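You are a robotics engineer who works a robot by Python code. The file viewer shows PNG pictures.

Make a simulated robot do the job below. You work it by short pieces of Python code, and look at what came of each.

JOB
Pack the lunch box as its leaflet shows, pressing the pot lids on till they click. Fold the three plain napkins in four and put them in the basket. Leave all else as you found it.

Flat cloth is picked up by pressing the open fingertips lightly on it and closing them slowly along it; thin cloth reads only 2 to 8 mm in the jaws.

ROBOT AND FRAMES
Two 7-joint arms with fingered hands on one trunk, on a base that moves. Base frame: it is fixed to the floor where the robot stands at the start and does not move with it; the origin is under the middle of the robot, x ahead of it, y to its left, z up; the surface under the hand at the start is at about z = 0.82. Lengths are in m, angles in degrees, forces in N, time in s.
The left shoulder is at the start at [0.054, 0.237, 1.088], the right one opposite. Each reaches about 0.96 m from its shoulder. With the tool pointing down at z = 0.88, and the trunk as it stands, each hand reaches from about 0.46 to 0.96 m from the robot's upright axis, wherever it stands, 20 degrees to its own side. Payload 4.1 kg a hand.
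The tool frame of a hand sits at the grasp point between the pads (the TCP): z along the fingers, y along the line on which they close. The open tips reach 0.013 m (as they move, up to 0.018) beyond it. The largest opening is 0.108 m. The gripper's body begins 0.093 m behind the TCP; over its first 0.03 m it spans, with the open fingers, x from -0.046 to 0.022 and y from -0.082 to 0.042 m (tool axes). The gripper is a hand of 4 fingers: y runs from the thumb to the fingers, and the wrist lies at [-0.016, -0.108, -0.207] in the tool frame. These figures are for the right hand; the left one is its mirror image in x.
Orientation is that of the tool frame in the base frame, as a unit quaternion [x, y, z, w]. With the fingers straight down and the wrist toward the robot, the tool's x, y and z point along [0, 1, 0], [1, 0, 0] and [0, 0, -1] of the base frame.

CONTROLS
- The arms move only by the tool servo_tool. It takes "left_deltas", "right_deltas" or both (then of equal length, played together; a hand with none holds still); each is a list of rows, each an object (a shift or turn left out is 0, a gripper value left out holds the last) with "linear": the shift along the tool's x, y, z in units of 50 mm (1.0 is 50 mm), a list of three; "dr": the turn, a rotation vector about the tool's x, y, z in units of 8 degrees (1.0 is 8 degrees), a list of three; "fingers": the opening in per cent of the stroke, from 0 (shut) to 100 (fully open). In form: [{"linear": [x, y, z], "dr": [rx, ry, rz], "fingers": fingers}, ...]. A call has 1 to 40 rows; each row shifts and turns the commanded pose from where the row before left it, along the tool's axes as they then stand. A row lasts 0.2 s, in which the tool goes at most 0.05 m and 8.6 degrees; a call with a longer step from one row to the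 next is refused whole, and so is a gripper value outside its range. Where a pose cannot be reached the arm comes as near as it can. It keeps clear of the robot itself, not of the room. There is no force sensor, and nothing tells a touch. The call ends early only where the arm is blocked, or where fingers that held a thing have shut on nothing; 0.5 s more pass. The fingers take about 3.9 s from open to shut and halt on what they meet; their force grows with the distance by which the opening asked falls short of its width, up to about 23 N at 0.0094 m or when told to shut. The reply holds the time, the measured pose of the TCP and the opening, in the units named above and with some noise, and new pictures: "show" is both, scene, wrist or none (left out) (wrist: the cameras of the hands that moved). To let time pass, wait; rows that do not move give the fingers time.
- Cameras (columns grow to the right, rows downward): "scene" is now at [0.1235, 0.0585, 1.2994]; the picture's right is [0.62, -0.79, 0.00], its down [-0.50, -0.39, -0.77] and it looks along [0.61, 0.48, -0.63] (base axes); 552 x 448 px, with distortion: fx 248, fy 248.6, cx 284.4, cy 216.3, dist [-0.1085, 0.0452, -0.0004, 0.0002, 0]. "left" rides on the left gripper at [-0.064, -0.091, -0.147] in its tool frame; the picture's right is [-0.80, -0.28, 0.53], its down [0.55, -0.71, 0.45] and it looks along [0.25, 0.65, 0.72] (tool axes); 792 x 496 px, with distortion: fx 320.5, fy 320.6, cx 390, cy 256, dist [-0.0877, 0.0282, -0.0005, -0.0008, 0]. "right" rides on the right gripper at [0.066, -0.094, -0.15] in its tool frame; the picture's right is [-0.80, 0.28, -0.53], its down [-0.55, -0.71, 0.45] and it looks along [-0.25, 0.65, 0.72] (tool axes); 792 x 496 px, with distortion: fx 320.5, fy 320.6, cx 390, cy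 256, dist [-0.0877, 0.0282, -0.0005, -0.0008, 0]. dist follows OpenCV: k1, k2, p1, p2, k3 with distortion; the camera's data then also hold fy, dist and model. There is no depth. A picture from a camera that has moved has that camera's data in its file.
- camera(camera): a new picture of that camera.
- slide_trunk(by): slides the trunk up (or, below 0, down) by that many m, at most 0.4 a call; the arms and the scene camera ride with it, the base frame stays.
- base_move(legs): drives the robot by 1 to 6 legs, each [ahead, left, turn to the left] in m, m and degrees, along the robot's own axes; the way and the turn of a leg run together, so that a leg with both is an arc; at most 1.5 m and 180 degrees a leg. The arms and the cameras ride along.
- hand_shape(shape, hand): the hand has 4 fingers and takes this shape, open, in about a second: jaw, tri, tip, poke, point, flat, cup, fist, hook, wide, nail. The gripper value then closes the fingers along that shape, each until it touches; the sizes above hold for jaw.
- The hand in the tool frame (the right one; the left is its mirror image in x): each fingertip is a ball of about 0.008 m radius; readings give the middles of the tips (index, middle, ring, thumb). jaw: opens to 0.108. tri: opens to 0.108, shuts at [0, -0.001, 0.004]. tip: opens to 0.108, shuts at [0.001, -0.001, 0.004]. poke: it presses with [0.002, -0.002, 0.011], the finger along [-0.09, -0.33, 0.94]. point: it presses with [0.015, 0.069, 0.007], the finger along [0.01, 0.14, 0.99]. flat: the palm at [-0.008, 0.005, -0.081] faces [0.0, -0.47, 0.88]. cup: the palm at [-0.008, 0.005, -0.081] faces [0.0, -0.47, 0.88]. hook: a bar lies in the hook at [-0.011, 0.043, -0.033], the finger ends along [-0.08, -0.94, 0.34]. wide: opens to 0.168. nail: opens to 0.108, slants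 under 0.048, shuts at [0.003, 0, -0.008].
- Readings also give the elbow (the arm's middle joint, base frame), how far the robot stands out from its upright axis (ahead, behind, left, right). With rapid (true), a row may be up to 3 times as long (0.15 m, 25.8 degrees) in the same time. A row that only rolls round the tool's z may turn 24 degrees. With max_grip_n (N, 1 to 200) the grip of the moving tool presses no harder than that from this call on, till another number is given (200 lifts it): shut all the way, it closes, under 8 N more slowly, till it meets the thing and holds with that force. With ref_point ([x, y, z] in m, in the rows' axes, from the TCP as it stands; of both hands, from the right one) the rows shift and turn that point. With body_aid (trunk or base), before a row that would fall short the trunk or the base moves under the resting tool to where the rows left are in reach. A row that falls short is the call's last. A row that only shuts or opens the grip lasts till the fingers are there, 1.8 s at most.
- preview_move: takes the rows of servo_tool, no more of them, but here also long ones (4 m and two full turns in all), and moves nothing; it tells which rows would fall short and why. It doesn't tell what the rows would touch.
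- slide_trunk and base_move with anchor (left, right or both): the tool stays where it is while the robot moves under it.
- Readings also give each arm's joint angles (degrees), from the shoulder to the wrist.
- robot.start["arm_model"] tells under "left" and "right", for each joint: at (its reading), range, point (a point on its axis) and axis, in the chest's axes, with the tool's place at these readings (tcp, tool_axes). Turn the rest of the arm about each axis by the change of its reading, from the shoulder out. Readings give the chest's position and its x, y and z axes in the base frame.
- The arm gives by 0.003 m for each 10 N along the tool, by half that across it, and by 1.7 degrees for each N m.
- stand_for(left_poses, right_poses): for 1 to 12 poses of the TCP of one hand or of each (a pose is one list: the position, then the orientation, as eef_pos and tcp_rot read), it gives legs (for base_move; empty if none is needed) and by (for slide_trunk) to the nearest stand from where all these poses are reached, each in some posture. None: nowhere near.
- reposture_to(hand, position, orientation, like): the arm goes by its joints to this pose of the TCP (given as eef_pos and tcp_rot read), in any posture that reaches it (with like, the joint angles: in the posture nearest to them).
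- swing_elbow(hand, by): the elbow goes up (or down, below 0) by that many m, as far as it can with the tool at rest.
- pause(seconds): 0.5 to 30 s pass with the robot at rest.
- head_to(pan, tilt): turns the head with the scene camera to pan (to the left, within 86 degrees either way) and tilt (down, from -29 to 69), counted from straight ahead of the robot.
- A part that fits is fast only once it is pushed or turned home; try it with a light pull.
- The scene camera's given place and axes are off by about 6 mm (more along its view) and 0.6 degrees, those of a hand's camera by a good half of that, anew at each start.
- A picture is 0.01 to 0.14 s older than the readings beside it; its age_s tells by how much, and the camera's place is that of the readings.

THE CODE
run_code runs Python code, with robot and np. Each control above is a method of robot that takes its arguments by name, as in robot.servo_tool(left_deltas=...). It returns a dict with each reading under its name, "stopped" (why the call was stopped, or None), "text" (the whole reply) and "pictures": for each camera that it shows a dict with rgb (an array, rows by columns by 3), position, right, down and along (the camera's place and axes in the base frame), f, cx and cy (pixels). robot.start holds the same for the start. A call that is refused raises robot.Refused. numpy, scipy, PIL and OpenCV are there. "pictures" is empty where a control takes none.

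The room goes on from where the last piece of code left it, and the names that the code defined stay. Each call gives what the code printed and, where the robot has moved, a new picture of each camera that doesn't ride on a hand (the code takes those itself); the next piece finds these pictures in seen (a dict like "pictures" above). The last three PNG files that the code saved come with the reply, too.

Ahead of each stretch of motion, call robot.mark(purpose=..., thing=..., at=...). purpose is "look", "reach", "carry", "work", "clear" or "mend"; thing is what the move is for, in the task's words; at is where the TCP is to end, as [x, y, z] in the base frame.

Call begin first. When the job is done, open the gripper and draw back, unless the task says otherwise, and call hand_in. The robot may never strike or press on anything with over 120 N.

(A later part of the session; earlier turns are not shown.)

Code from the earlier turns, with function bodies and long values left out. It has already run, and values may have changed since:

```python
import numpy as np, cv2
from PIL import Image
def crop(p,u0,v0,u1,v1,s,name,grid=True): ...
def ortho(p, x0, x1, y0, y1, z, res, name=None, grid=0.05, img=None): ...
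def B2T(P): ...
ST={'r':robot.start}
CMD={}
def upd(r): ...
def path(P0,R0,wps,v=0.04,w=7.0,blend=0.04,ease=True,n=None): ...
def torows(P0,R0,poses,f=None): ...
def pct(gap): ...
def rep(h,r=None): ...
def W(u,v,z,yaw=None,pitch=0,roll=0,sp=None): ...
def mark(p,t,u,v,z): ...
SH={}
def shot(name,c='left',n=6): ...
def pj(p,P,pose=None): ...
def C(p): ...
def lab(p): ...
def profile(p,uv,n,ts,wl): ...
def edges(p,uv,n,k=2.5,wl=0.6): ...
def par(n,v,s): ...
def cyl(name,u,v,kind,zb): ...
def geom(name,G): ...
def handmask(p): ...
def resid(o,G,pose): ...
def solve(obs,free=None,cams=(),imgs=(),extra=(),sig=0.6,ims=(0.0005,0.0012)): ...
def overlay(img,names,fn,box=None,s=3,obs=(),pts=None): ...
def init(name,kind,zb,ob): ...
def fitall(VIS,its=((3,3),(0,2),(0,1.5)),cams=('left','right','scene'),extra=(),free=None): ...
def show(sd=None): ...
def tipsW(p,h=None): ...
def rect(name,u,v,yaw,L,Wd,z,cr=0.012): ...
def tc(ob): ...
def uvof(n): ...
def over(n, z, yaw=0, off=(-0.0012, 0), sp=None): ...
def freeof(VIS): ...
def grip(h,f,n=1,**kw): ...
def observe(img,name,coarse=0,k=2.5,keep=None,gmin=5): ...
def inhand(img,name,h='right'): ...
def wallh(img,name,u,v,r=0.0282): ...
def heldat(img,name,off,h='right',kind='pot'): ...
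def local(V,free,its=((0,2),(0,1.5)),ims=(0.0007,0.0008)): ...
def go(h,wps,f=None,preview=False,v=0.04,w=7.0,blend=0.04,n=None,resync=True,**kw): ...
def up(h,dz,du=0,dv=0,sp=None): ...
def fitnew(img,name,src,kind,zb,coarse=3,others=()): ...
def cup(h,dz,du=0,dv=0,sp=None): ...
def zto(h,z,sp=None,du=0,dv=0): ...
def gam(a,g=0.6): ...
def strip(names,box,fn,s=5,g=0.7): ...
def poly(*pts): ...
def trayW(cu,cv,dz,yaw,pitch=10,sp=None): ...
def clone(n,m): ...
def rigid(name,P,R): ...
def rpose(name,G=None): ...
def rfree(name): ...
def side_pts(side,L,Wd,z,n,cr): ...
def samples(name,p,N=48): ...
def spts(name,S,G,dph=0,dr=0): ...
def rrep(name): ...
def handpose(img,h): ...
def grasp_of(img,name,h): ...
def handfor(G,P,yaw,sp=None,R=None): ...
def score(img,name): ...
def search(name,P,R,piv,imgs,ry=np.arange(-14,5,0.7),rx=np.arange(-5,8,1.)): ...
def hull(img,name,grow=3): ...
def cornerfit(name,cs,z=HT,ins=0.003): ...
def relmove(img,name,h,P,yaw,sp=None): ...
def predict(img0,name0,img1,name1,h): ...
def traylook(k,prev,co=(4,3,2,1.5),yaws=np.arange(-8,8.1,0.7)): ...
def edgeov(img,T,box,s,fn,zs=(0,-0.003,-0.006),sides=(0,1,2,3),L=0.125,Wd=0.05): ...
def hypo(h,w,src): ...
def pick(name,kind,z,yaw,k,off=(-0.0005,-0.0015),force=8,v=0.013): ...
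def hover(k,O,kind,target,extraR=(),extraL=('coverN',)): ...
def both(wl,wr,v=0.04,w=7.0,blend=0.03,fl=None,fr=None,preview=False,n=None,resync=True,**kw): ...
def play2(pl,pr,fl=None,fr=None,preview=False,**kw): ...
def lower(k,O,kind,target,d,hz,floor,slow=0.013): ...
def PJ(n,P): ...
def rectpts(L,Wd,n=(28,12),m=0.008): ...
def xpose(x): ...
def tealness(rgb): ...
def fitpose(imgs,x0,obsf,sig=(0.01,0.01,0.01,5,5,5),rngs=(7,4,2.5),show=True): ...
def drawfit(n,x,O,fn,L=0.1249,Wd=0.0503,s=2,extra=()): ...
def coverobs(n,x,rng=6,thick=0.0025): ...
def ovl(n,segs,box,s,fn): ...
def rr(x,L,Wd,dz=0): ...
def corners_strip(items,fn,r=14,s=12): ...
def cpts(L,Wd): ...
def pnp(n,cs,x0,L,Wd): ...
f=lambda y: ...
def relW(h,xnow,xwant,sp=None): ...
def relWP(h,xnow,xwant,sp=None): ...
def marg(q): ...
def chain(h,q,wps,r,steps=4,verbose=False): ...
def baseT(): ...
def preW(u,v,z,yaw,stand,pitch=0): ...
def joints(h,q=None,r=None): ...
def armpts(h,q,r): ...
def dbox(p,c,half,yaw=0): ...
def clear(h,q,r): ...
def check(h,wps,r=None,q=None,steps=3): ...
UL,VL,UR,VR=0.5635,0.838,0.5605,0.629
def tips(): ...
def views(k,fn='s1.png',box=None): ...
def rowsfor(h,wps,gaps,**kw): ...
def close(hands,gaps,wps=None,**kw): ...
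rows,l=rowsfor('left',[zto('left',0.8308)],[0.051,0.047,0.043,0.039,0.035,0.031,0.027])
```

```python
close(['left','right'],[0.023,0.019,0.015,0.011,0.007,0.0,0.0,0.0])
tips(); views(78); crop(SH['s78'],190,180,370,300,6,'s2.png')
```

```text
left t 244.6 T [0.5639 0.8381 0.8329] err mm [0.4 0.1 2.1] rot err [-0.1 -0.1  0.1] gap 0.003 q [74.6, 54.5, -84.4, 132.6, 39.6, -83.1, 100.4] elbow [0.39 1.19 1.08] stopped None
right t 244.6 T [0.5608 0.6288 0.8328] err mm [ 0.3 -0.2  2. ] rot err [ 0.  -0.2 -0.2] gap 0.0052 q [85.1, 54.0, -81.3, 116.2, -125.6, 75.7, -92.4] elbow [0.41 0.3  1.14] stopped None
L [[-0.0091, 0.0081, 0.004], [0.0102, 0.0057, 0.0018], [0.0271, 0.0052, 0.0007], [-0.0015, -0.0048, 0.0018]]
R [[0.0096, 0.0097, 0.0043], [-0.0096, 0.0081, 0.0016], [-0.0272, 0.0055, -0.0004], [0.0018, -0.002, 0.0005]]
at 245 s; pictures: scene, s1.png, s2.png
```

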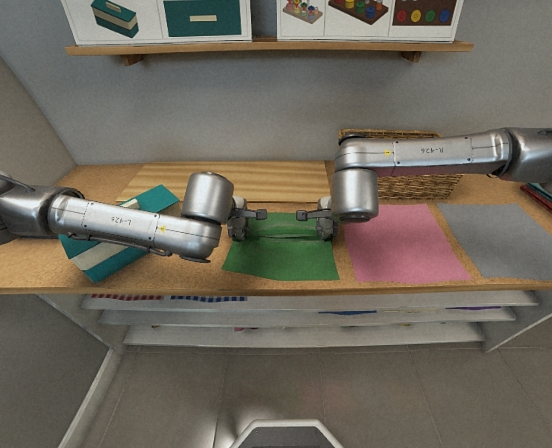

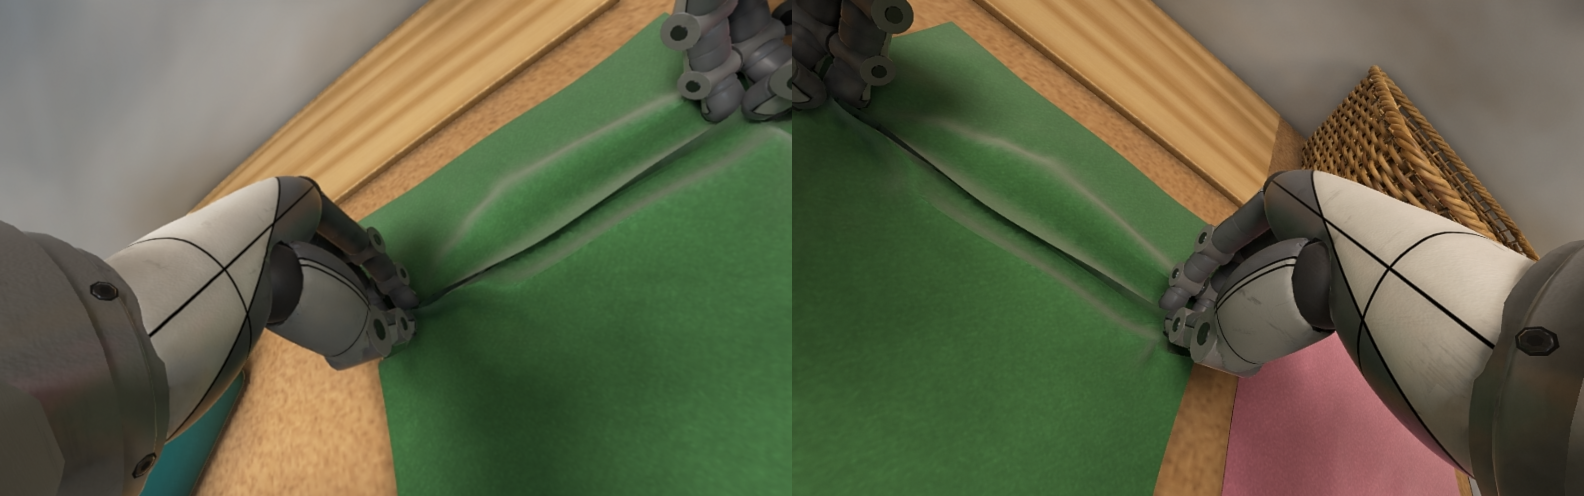

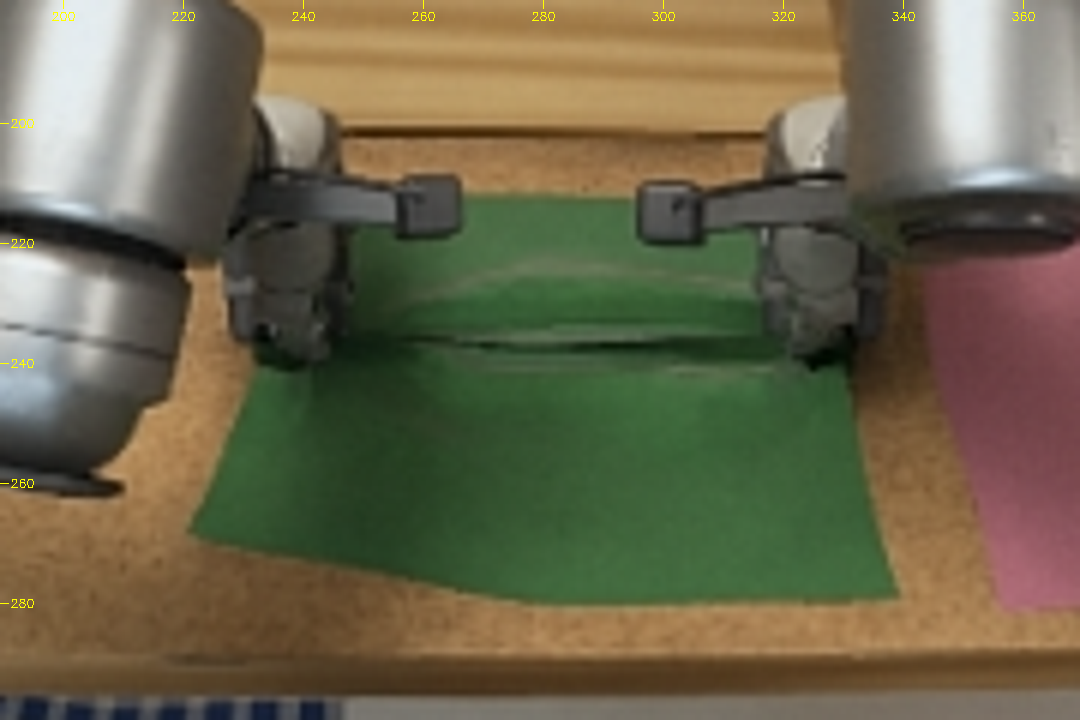

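```python
crop(SH['a78'],620,0,792,170,6,'s1.png'); crop(SH['b78'],0,0,172,170,6,'s2.png')
ortho(C('s78'),0.38,0.76,0.5,0.95,0.8195,0.0005,'s3.png')
```

```text
at 245 s; pictures: s1.png, s2.png, s3.png
```

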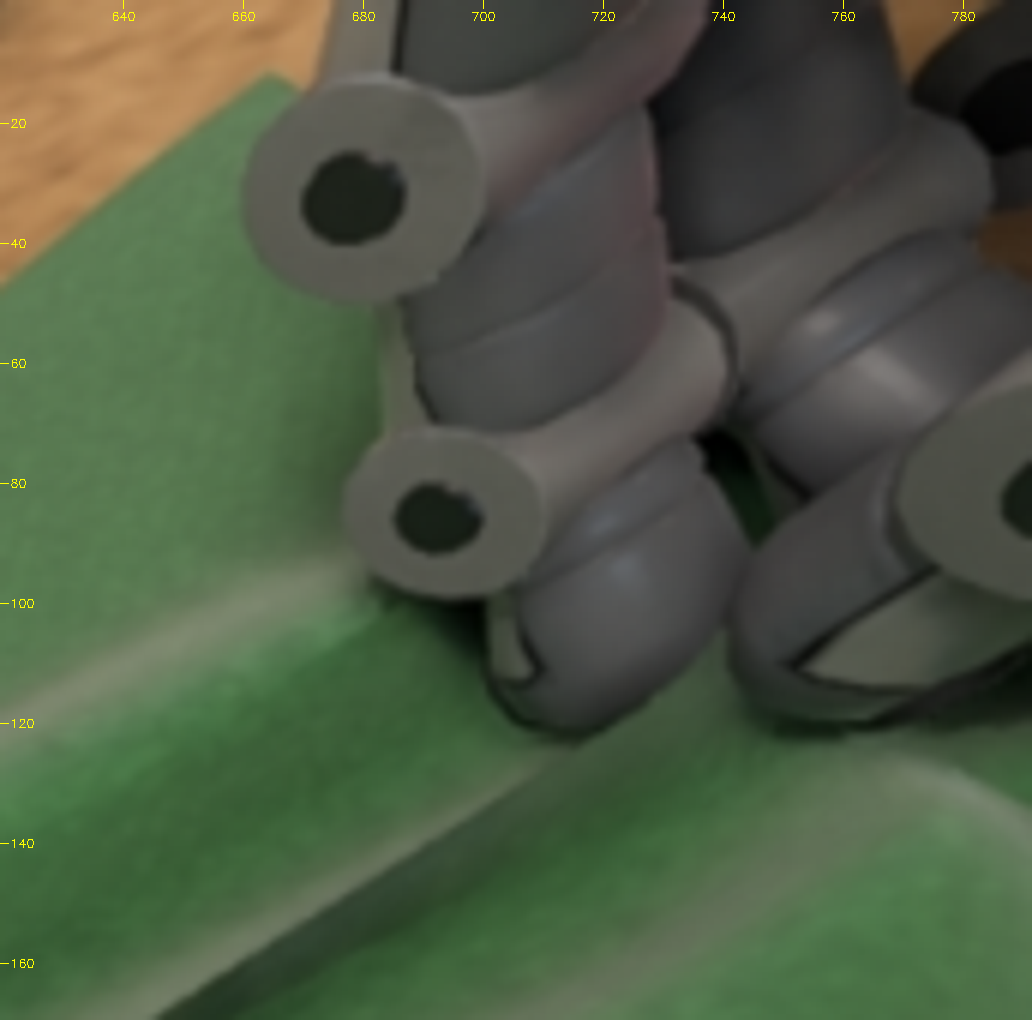

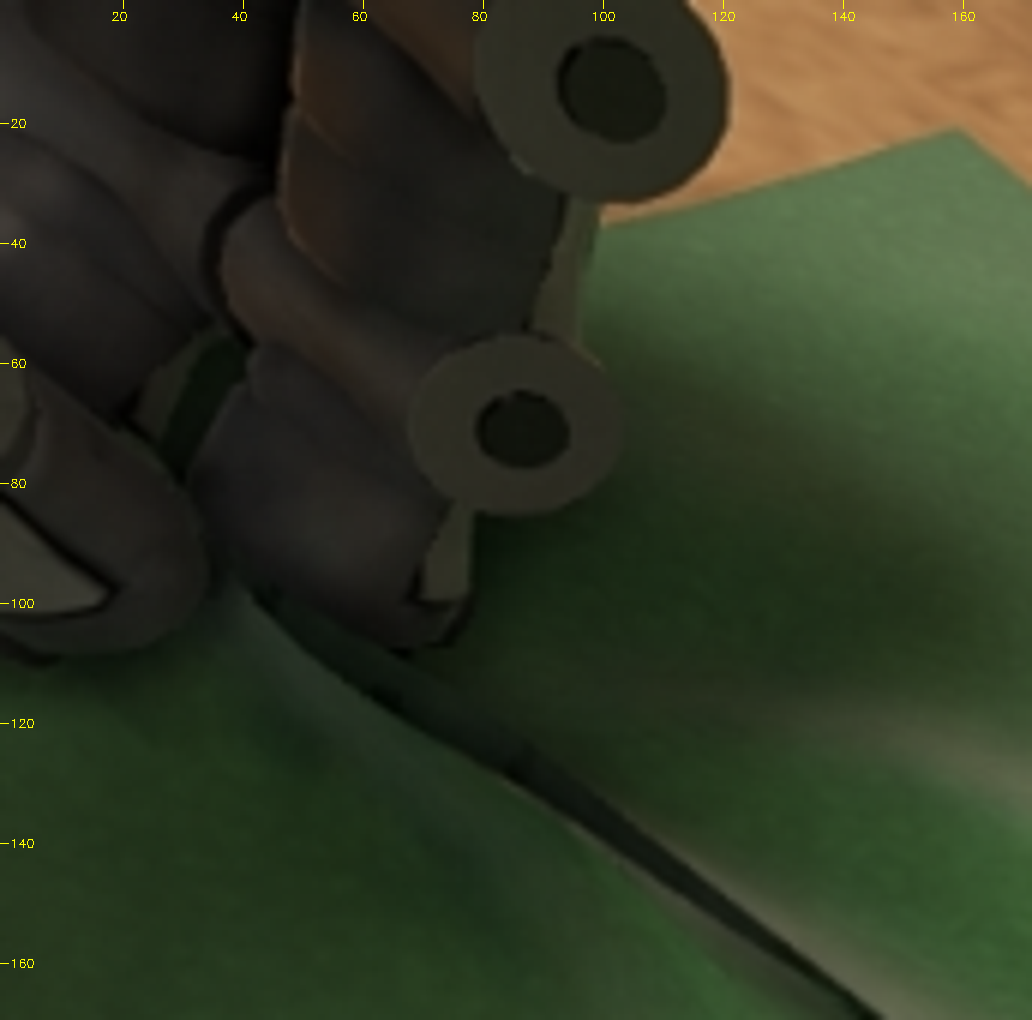

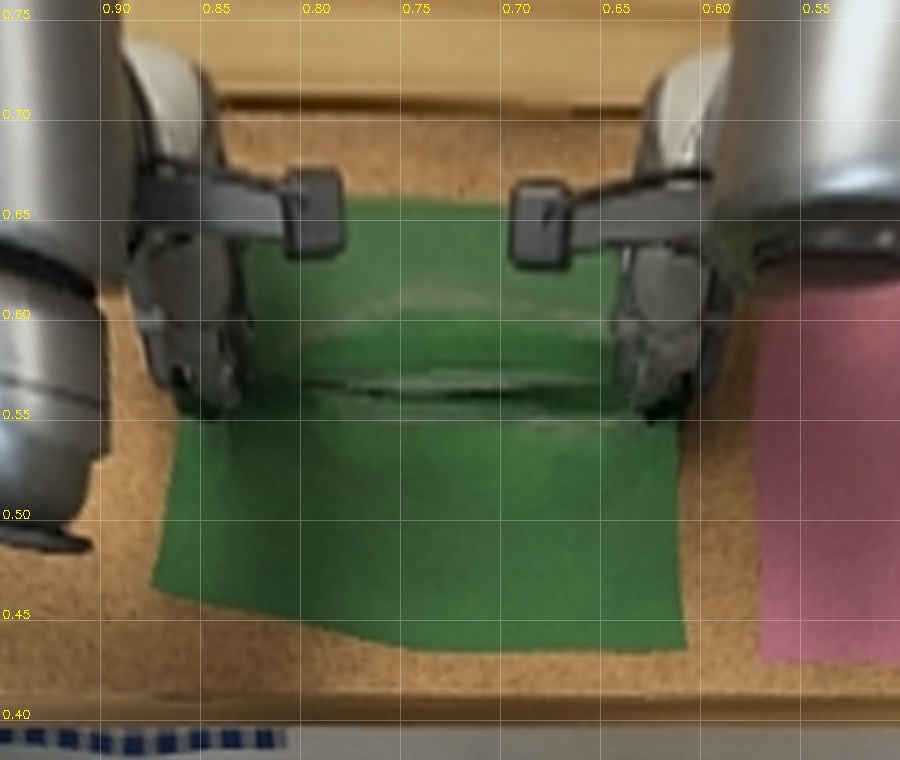

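```python
mark('work','green napkin: lift by the middle line',0.56,0.838,0.865)
both([cup('left',0.033,-0.004)],[cup('right',0.033,-0.004)],v=0.01,resync=False)
tips(); views(79); crop(SH['s79'],190,180,370,300,6,'s2.png')
```

```text
left t 246.1 T [0.5599 0.8385 0.8642] err mm [0.4 0.5 0.4] rot err [0.  0.  0.1] gap 0.0026 q [77.8, 56.0, -82.5, 134.6, 44.3, -84.3, 100.2] elbow [0.39 1.19 1.1 ] stopped None
right t 246.1 T [0.5566 0.6293 0.8635] err mm [ 0.1  0.3 -0.3] rot err [-0.2  0.1 -0.1] gap 0.0039 q [87.6, 55.5, -79.7, 117.1, -121.8, 77.1, -93.7] elbow [0.4  0.29 1.16] stopped None
L [[-0.0091, 0.0081, 0.004], [0.0102, 0.0057, 0.0018], [0.0269, 0.0036, 0.0008], [-0.0015, -0.0048, 0.0018]]
R [[0.0096, 0.0097, 0.0043], [-0.0098, 0.0088, 0.003], [-0.0272, 0.0055, -0.0004], [0.0018, -0.0009, 0.0009]]
at 246 s; pictures: scene, s1.png, s2.png
```

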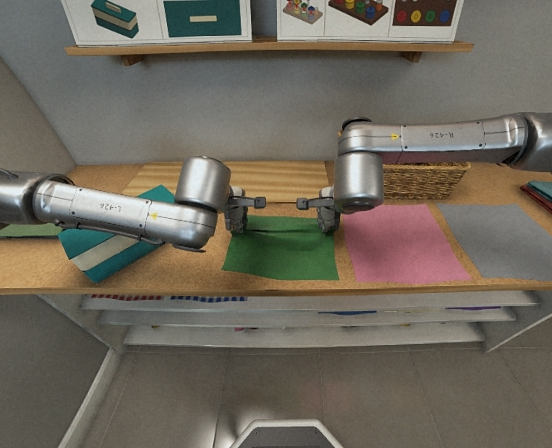

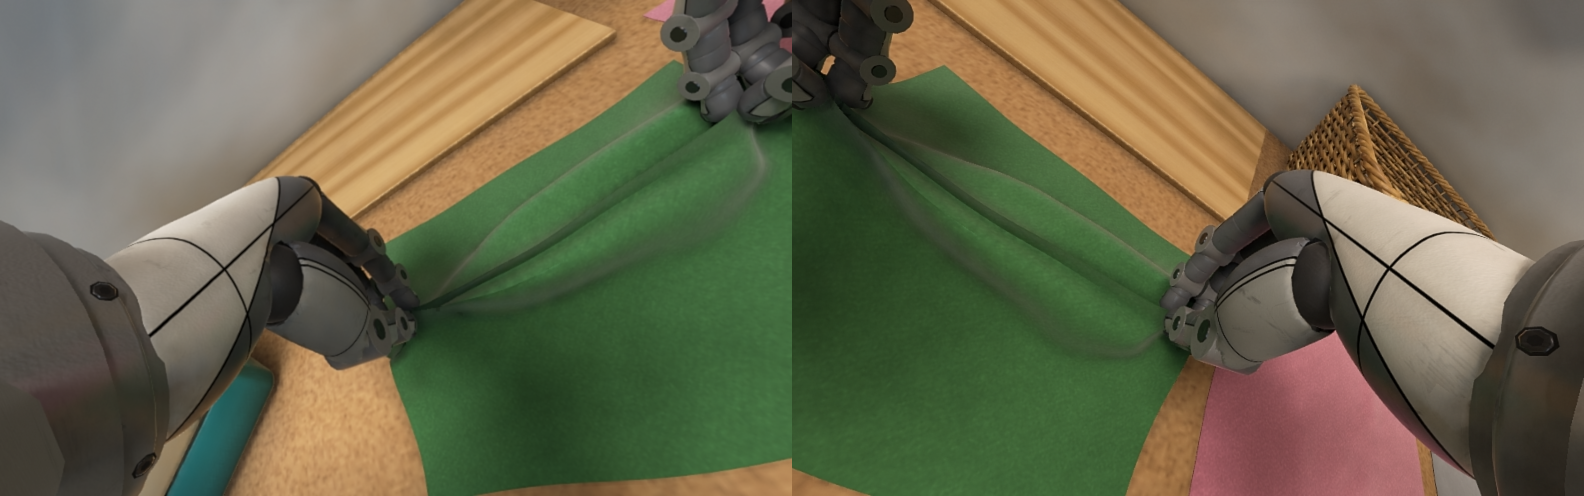

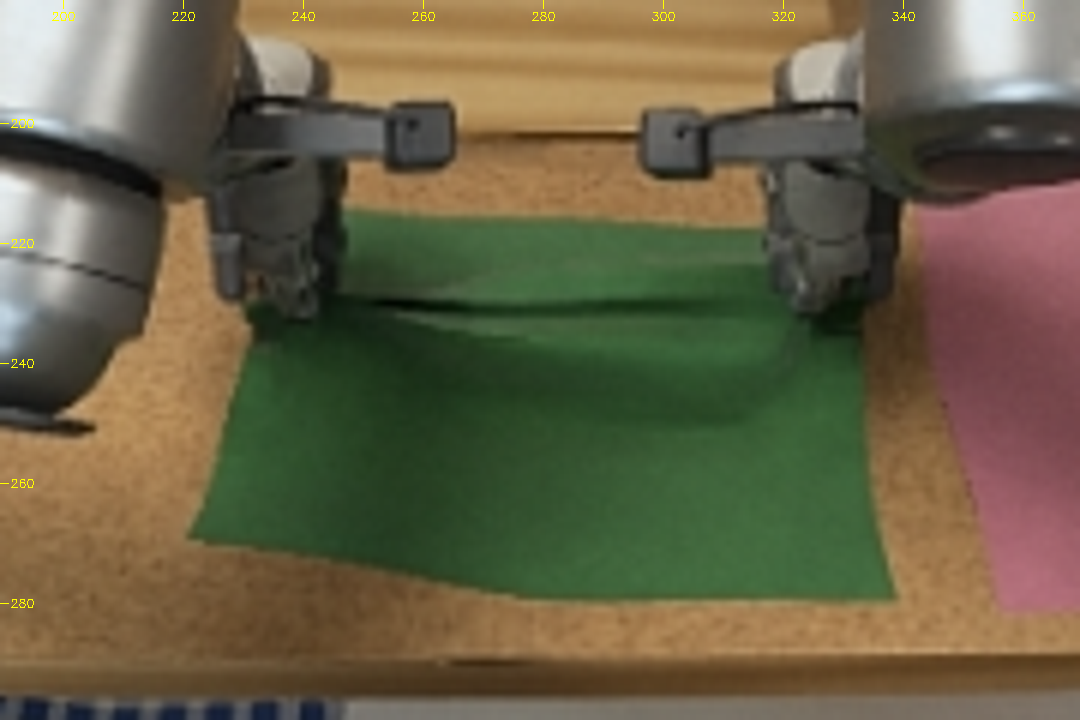

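```python
mark('work','green napkin: first fold',0.535,0.838,0.965)
both([W(0.535,VL,0.965,0)],[W(0.535,VR,0.965,0)],v=0.022,resync=False)
tips(); views(80); crop(SH['s80'],190,150,370,300,6,'s2.png')
```

```text
left t 247.8 T [0.5345 0.838  0.9655] err mm [-0.5  0.   0.5] rot err [0.  0.  0.1] gap 0.0026 q [88.2, 60.4, -74.5, 139.9, 61.1, -88.8, 99.9] elbow [0.38 1.19 1.17] stopped None
right t 247.8 T [0.5349 0.6289 0.965 ] err mm [-0.1 -0.1  0. ] rot err [-0.2  0.1 -0.1] gap 0.0021 q [97.0, 60.0, -75.1, 118.8, -109.0, 81.7, -97.3] elbow [0.38 0.29 1.22] stopped None
L [[-0.0091, 0.0081, 0.004], [0.0102, 0.0057, 0.0018], [0.0269, 0.0036, 0.0008], [-0.0015, -0.0048, 0.0018]]
R [[0.011, 0.0086, 0.004], [-0.01, 0.0074, 0.0022], [-0.0275, 0.0043, -0.0001], [0.0036, -0.0011, 0.0007]]
at 249 s; pictures: scene, s1.png, s2.png
```

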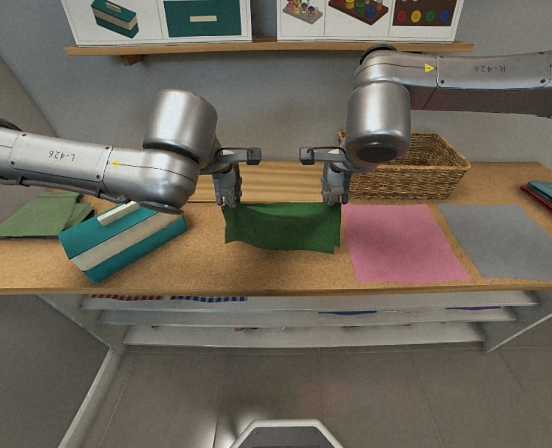

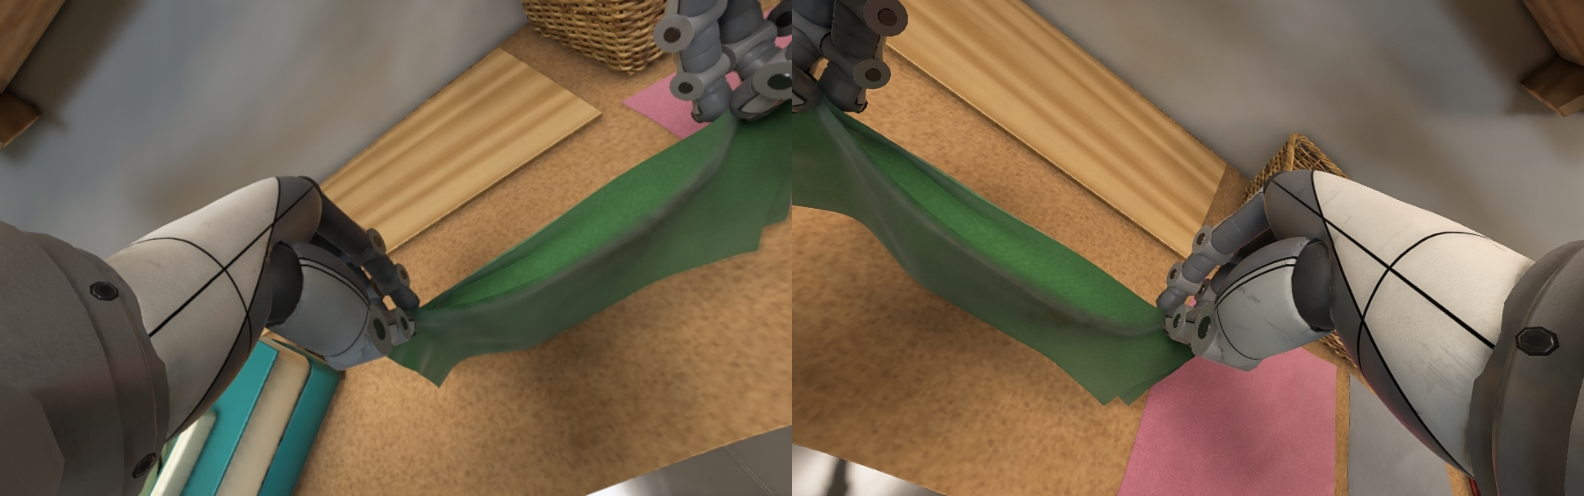

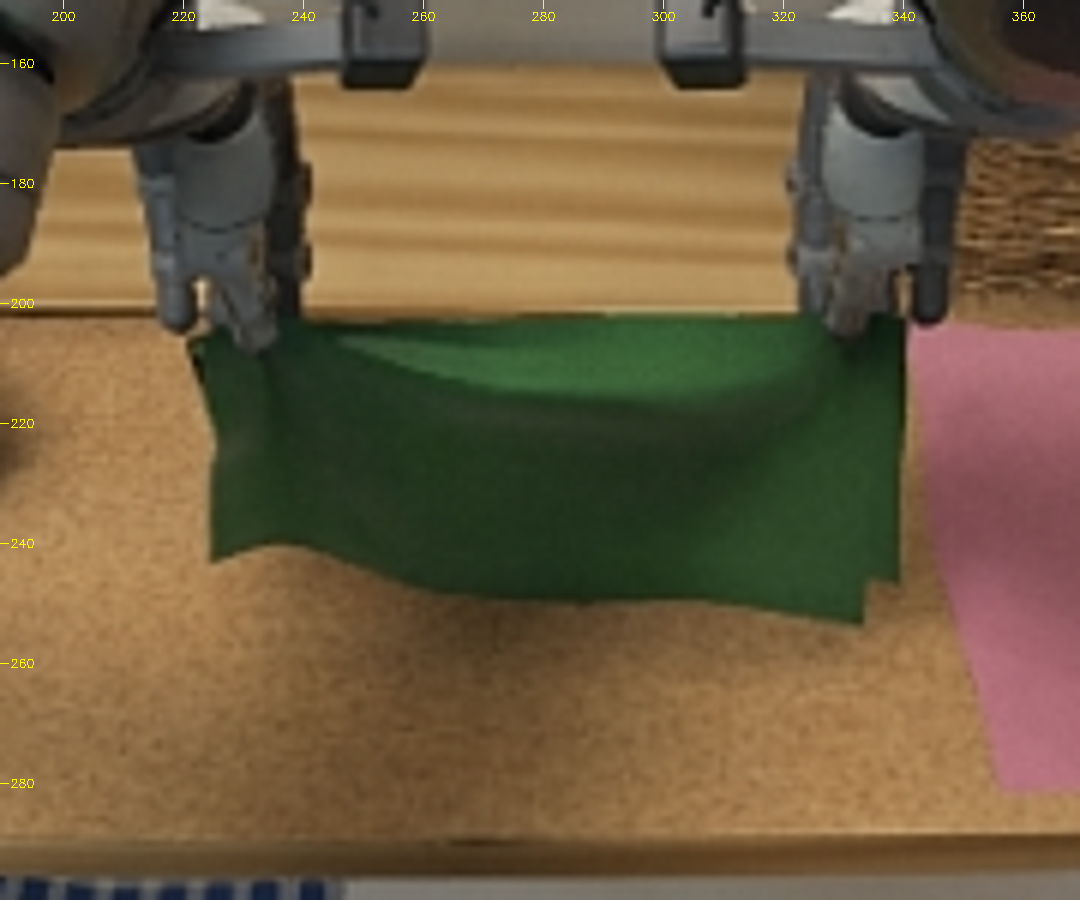

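```python
tc([('a80',759,250),('b80',312,405),('s80',333,253.3)])
tc([('b80',339,405),('s80',339.3,246.3)])
tc([('a80',441,387),('s80',224.5,243)])
crop(SH['a80'],340,40,792,400,3,'s1.png'); crop(SH['b80'],0,40,452,420,3,'s2.png')
```

```text
[0.5075 0.6105 0.8224] [array([-1.6, -1.7]), array([-1.7,  1.2]), array([ 0.3, -0. ])]
[0.5136 0.5958 0.8418] [array([-2.5, -0.6]), array([ 0.8, -0.3])]
[0.5222 0.8696 0.845 ] [array([-1.7,  0.6]), array([0.6, 0.2])]
at 249 s; pictures: s1.png, s2.png
```

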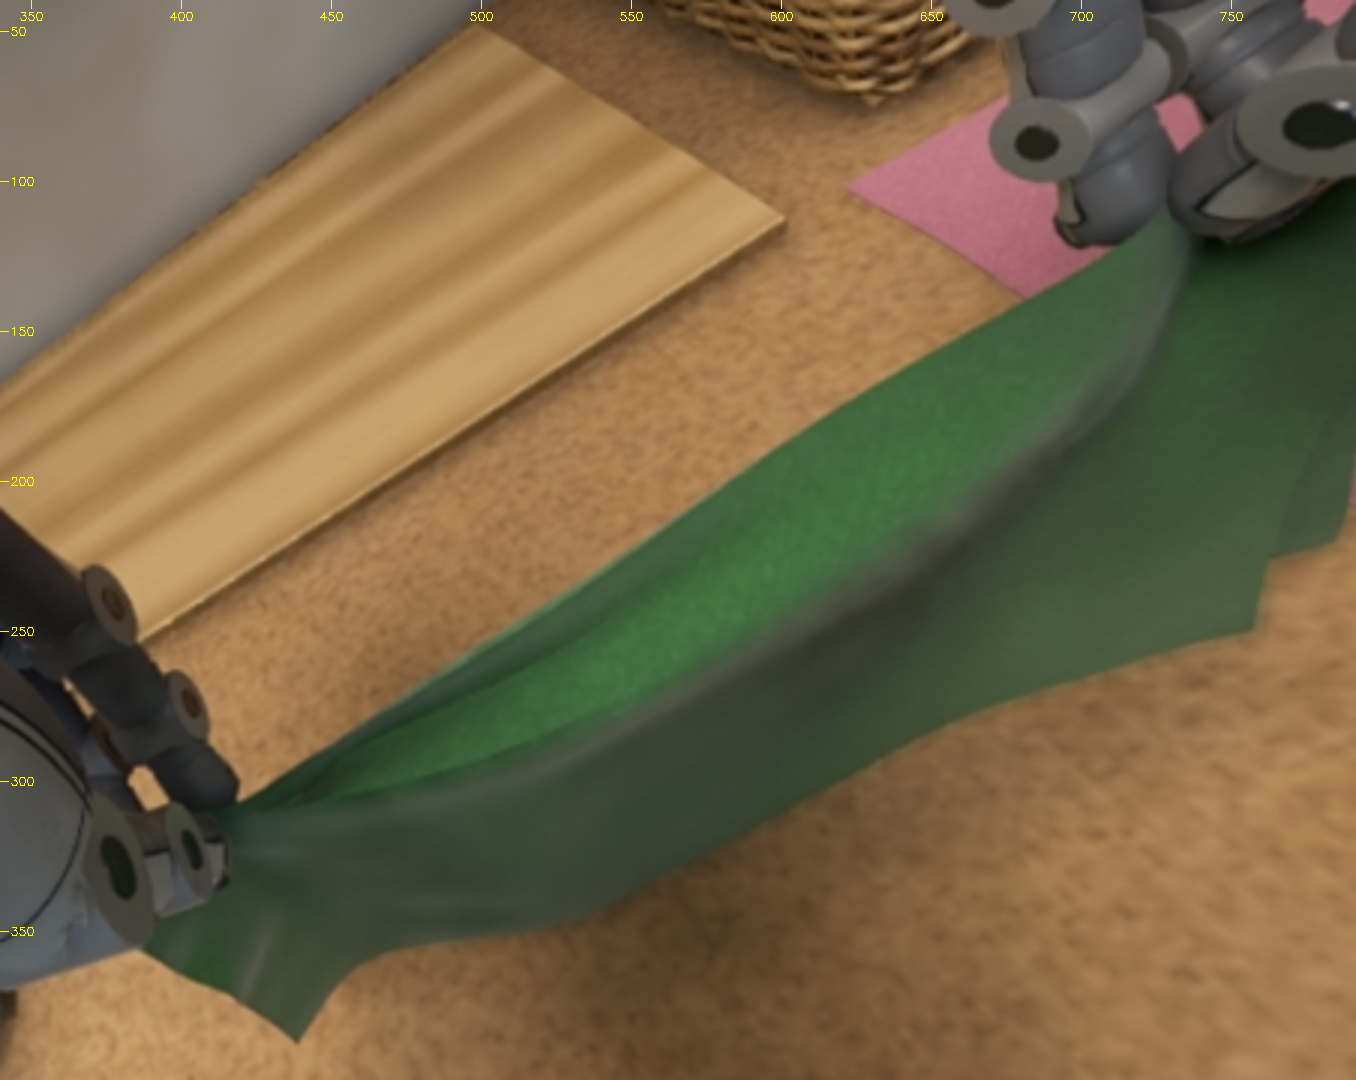

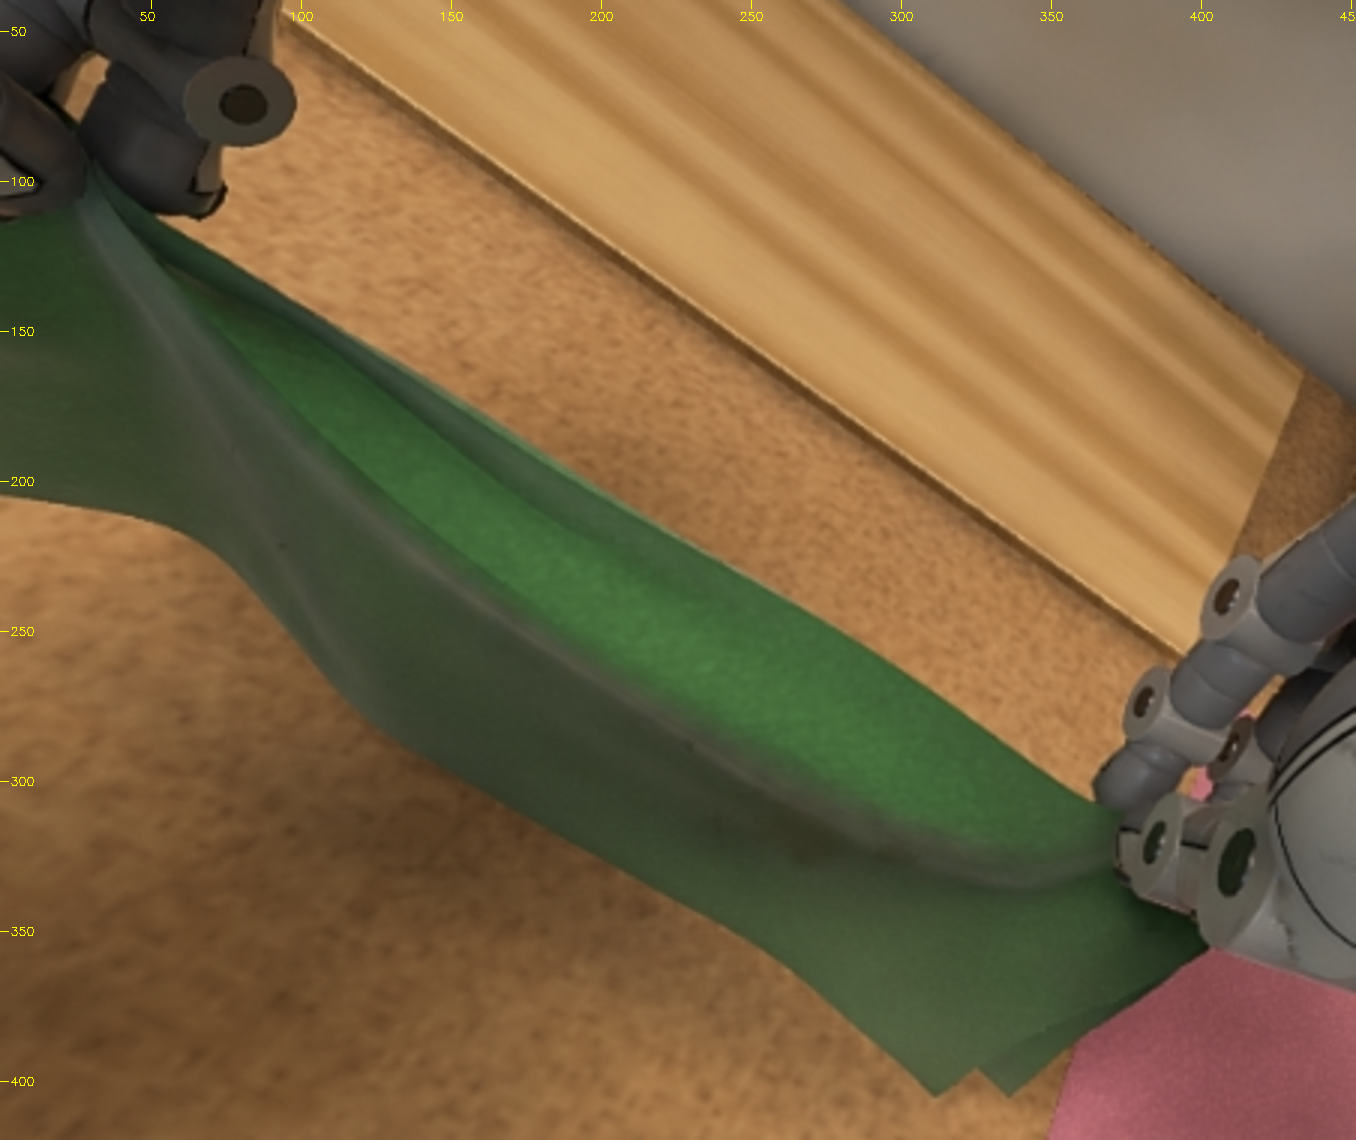

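```python
mark('work','green napkin: lay it down doubled',0.655,0.841,0.84)
both([W(0.555,VL+0.002,0.952,0),W(0.615,VL+0.003,0.885,0),W(0.655,VL+0.003,0.841,0)],[W(0.555,VR-0.002,0.952,0),W(0.615,VR-0.003,0.885,0),W(0.655,VR-0.003,0.841,0)],v=0.016,blend=0.02,resync=False)
tips(); views(81); ortho(C('s81'),0.42,0.74,0.52,0.94,0.821,0.0004,'s2.png')
```

```text
left t 251.7 T [0.6547 0.841  0.8415] err mm [-0.3  0.   0.5] rot err [-0.2 -0.   0. ] gap 0.0023 q [77.7, 51.8, -82.3, 116.6, 45.7, -74.7, 89.8] elbow [0.41 1.17 1.08] stopped None
right t 251.7 T [0.6547 0.6267 0.8411] err mm [-0.3  0.7  0.1] rot err [-0.2  0.1 -0.1] gap 0.0002 q [85.8, 51.3, -80.5, 97.8, -120.4, 68.0, -106.9] elbow [0.42 0.31 1.13] stopped None
L [[-0.0091, 0.0081, 0.004], [0.0102, 0.0057, 0.0018], [0.0269, 0.0036, 0.0008], [-0.0015, -0.0048, 0.0018]]
R [[0.0097, 0.0104, 0.0054], [-0.01, 0.0074, 0.0022], [-0.0283, 0.0044, 0.0], [0.003, 0.0006, 0.001]]
at 252 s; pictures: scene, s1.png, s2.png
```

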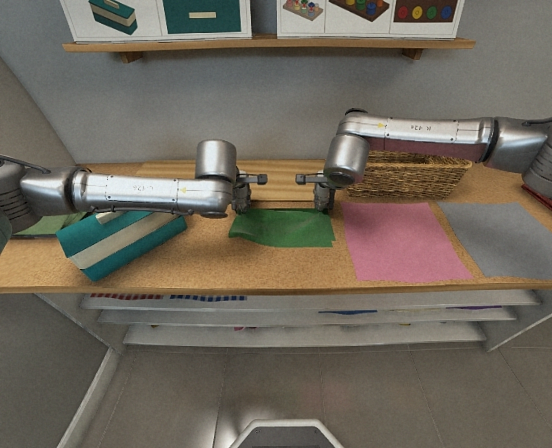

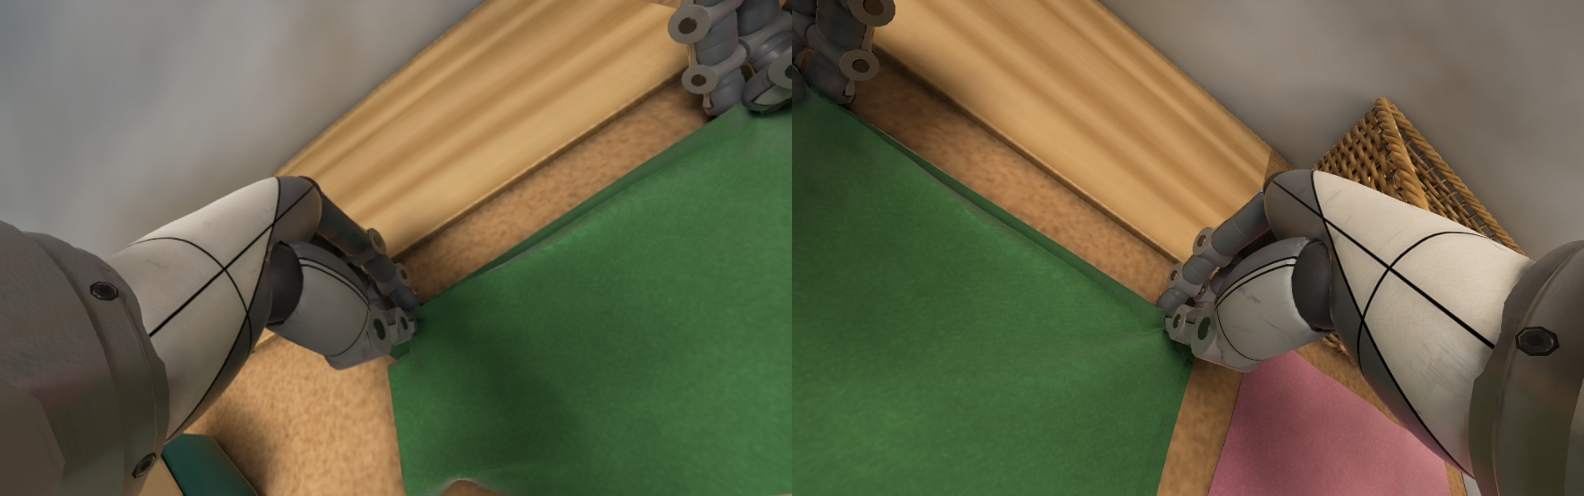

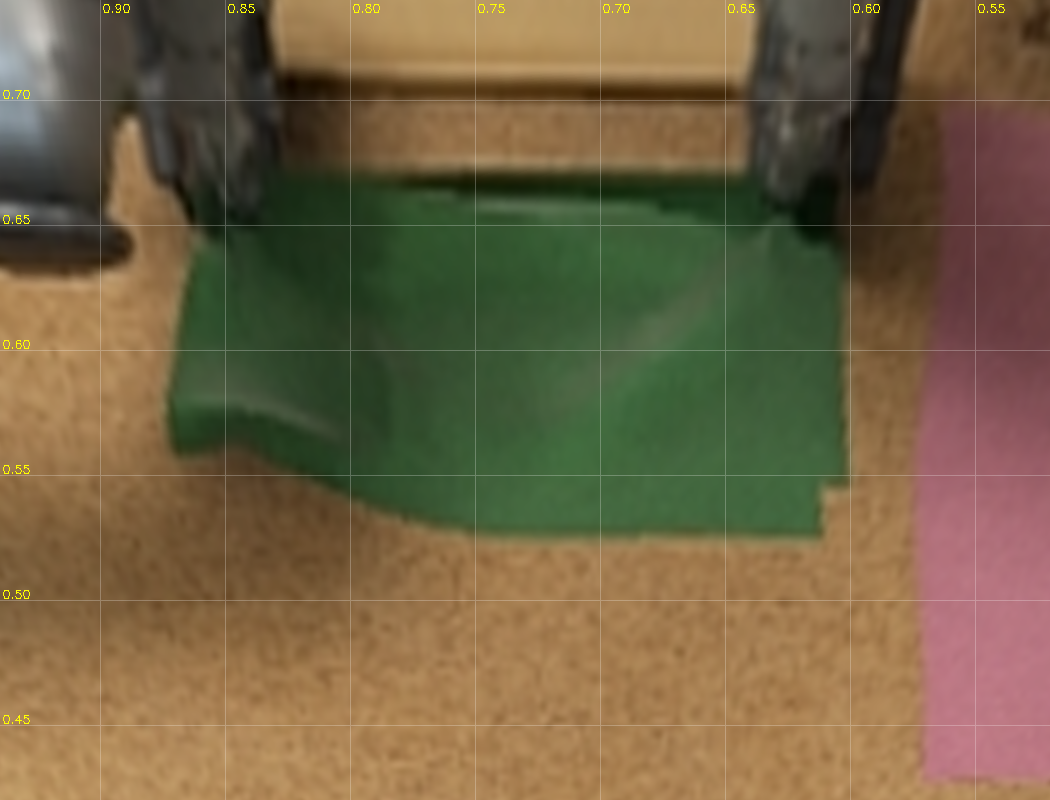

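```python
shot('s81','scene',12)
crop(SH['s81'],215,195,345,260,10,'s1.png'); 
im=SH['a81']['rgb'][330:496,350:600].astype(float); im=(255*(im/255)**0.55).astype(np.uint8); Image.fromarray(cv2.resize(im,None,fx=5,fy=5,interpolation=cv2.INTER_CUBIC)).save('s2.png')
im=SH['s81']['rgb'][200:255,220:280].astype(float); im=(255*(im/255)**0.55).astype(np.uint8); Image.fromarray(cv2.resize(im,None,fx=16,fy=16,interpolation=cv2.INTER_CUBIC)).save('s3.png')
```

```text
at 252 s; pictures: s1.png, s2.png, s3.png
```

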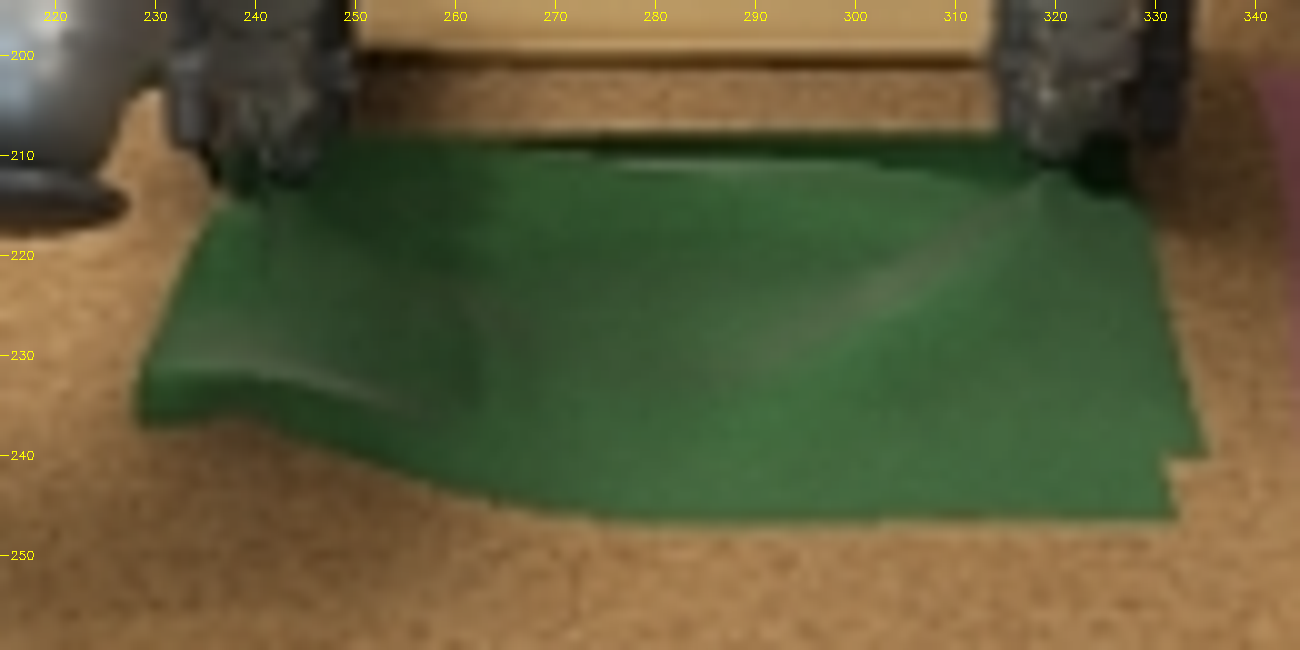

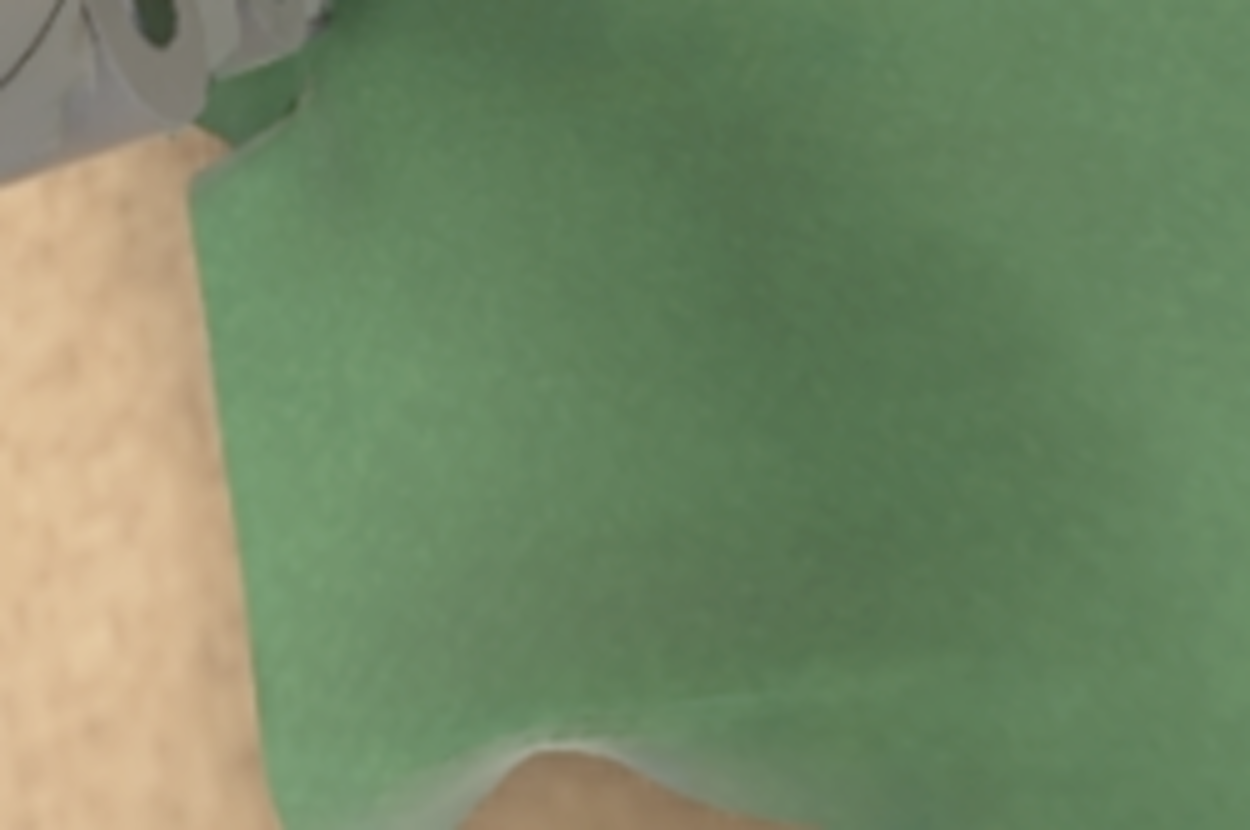

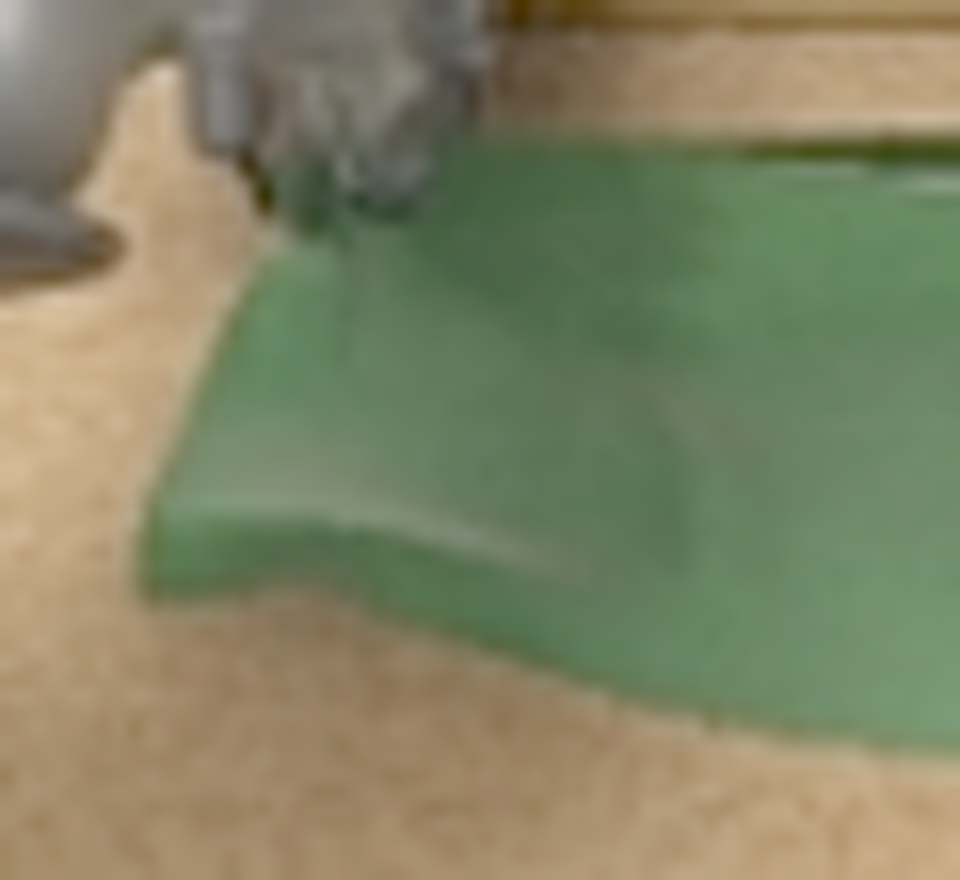

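```python
mark('work','green napkin: draw it smooth',0.695,0.841,0.843)
both([W(0.695,VL+0.003,0.843,0)],[W(0.695,VR-0.003,0.843,0)],v=0.012,resync=False)
tips(); views(82); ortho(C('s82'),0.46,0.76,0.52,0.94,0.821,0.0004,'s2.png')
```

```text
left t 253.2 T [0.6948 0.8405 0.8436] err mm [-0.2 -0.5  0.6] rot err [0.  0.  0.1] gap 0.0023 q [77.7, 48.9, -82.1, 108.1, 46.7, -71.2, 85.4] elbow [0.41 1.15 1.09] stopped None
right t 253.2 T [0.6945 0.6266 0.8431] err mm [-0.5  0.6  0.1] rot err [ 0.   0.  -0.1] gap 0.0002 q [85.0, 48.6, -80.5, 89.2, -119.5, 64.6, -112.2] elbow [0.43 0.33 1.13] stopped None
L [[-0.0091, 0.0081, 0.004], [0.0102, 0.0057, 0.0018], [0.0269, 0.0036, 0.0008], [-0.0015, -0.0048, 0.0018]]
R [[0.0097, 0.0104, 0.0054], [-0.01, 0.0074, 0.0022], [-0.0283, 0.0044, 0.0], [0.003, 0.0006, 0.001]]
at 253 s; pictures: scene, s1.png, s2.png
```

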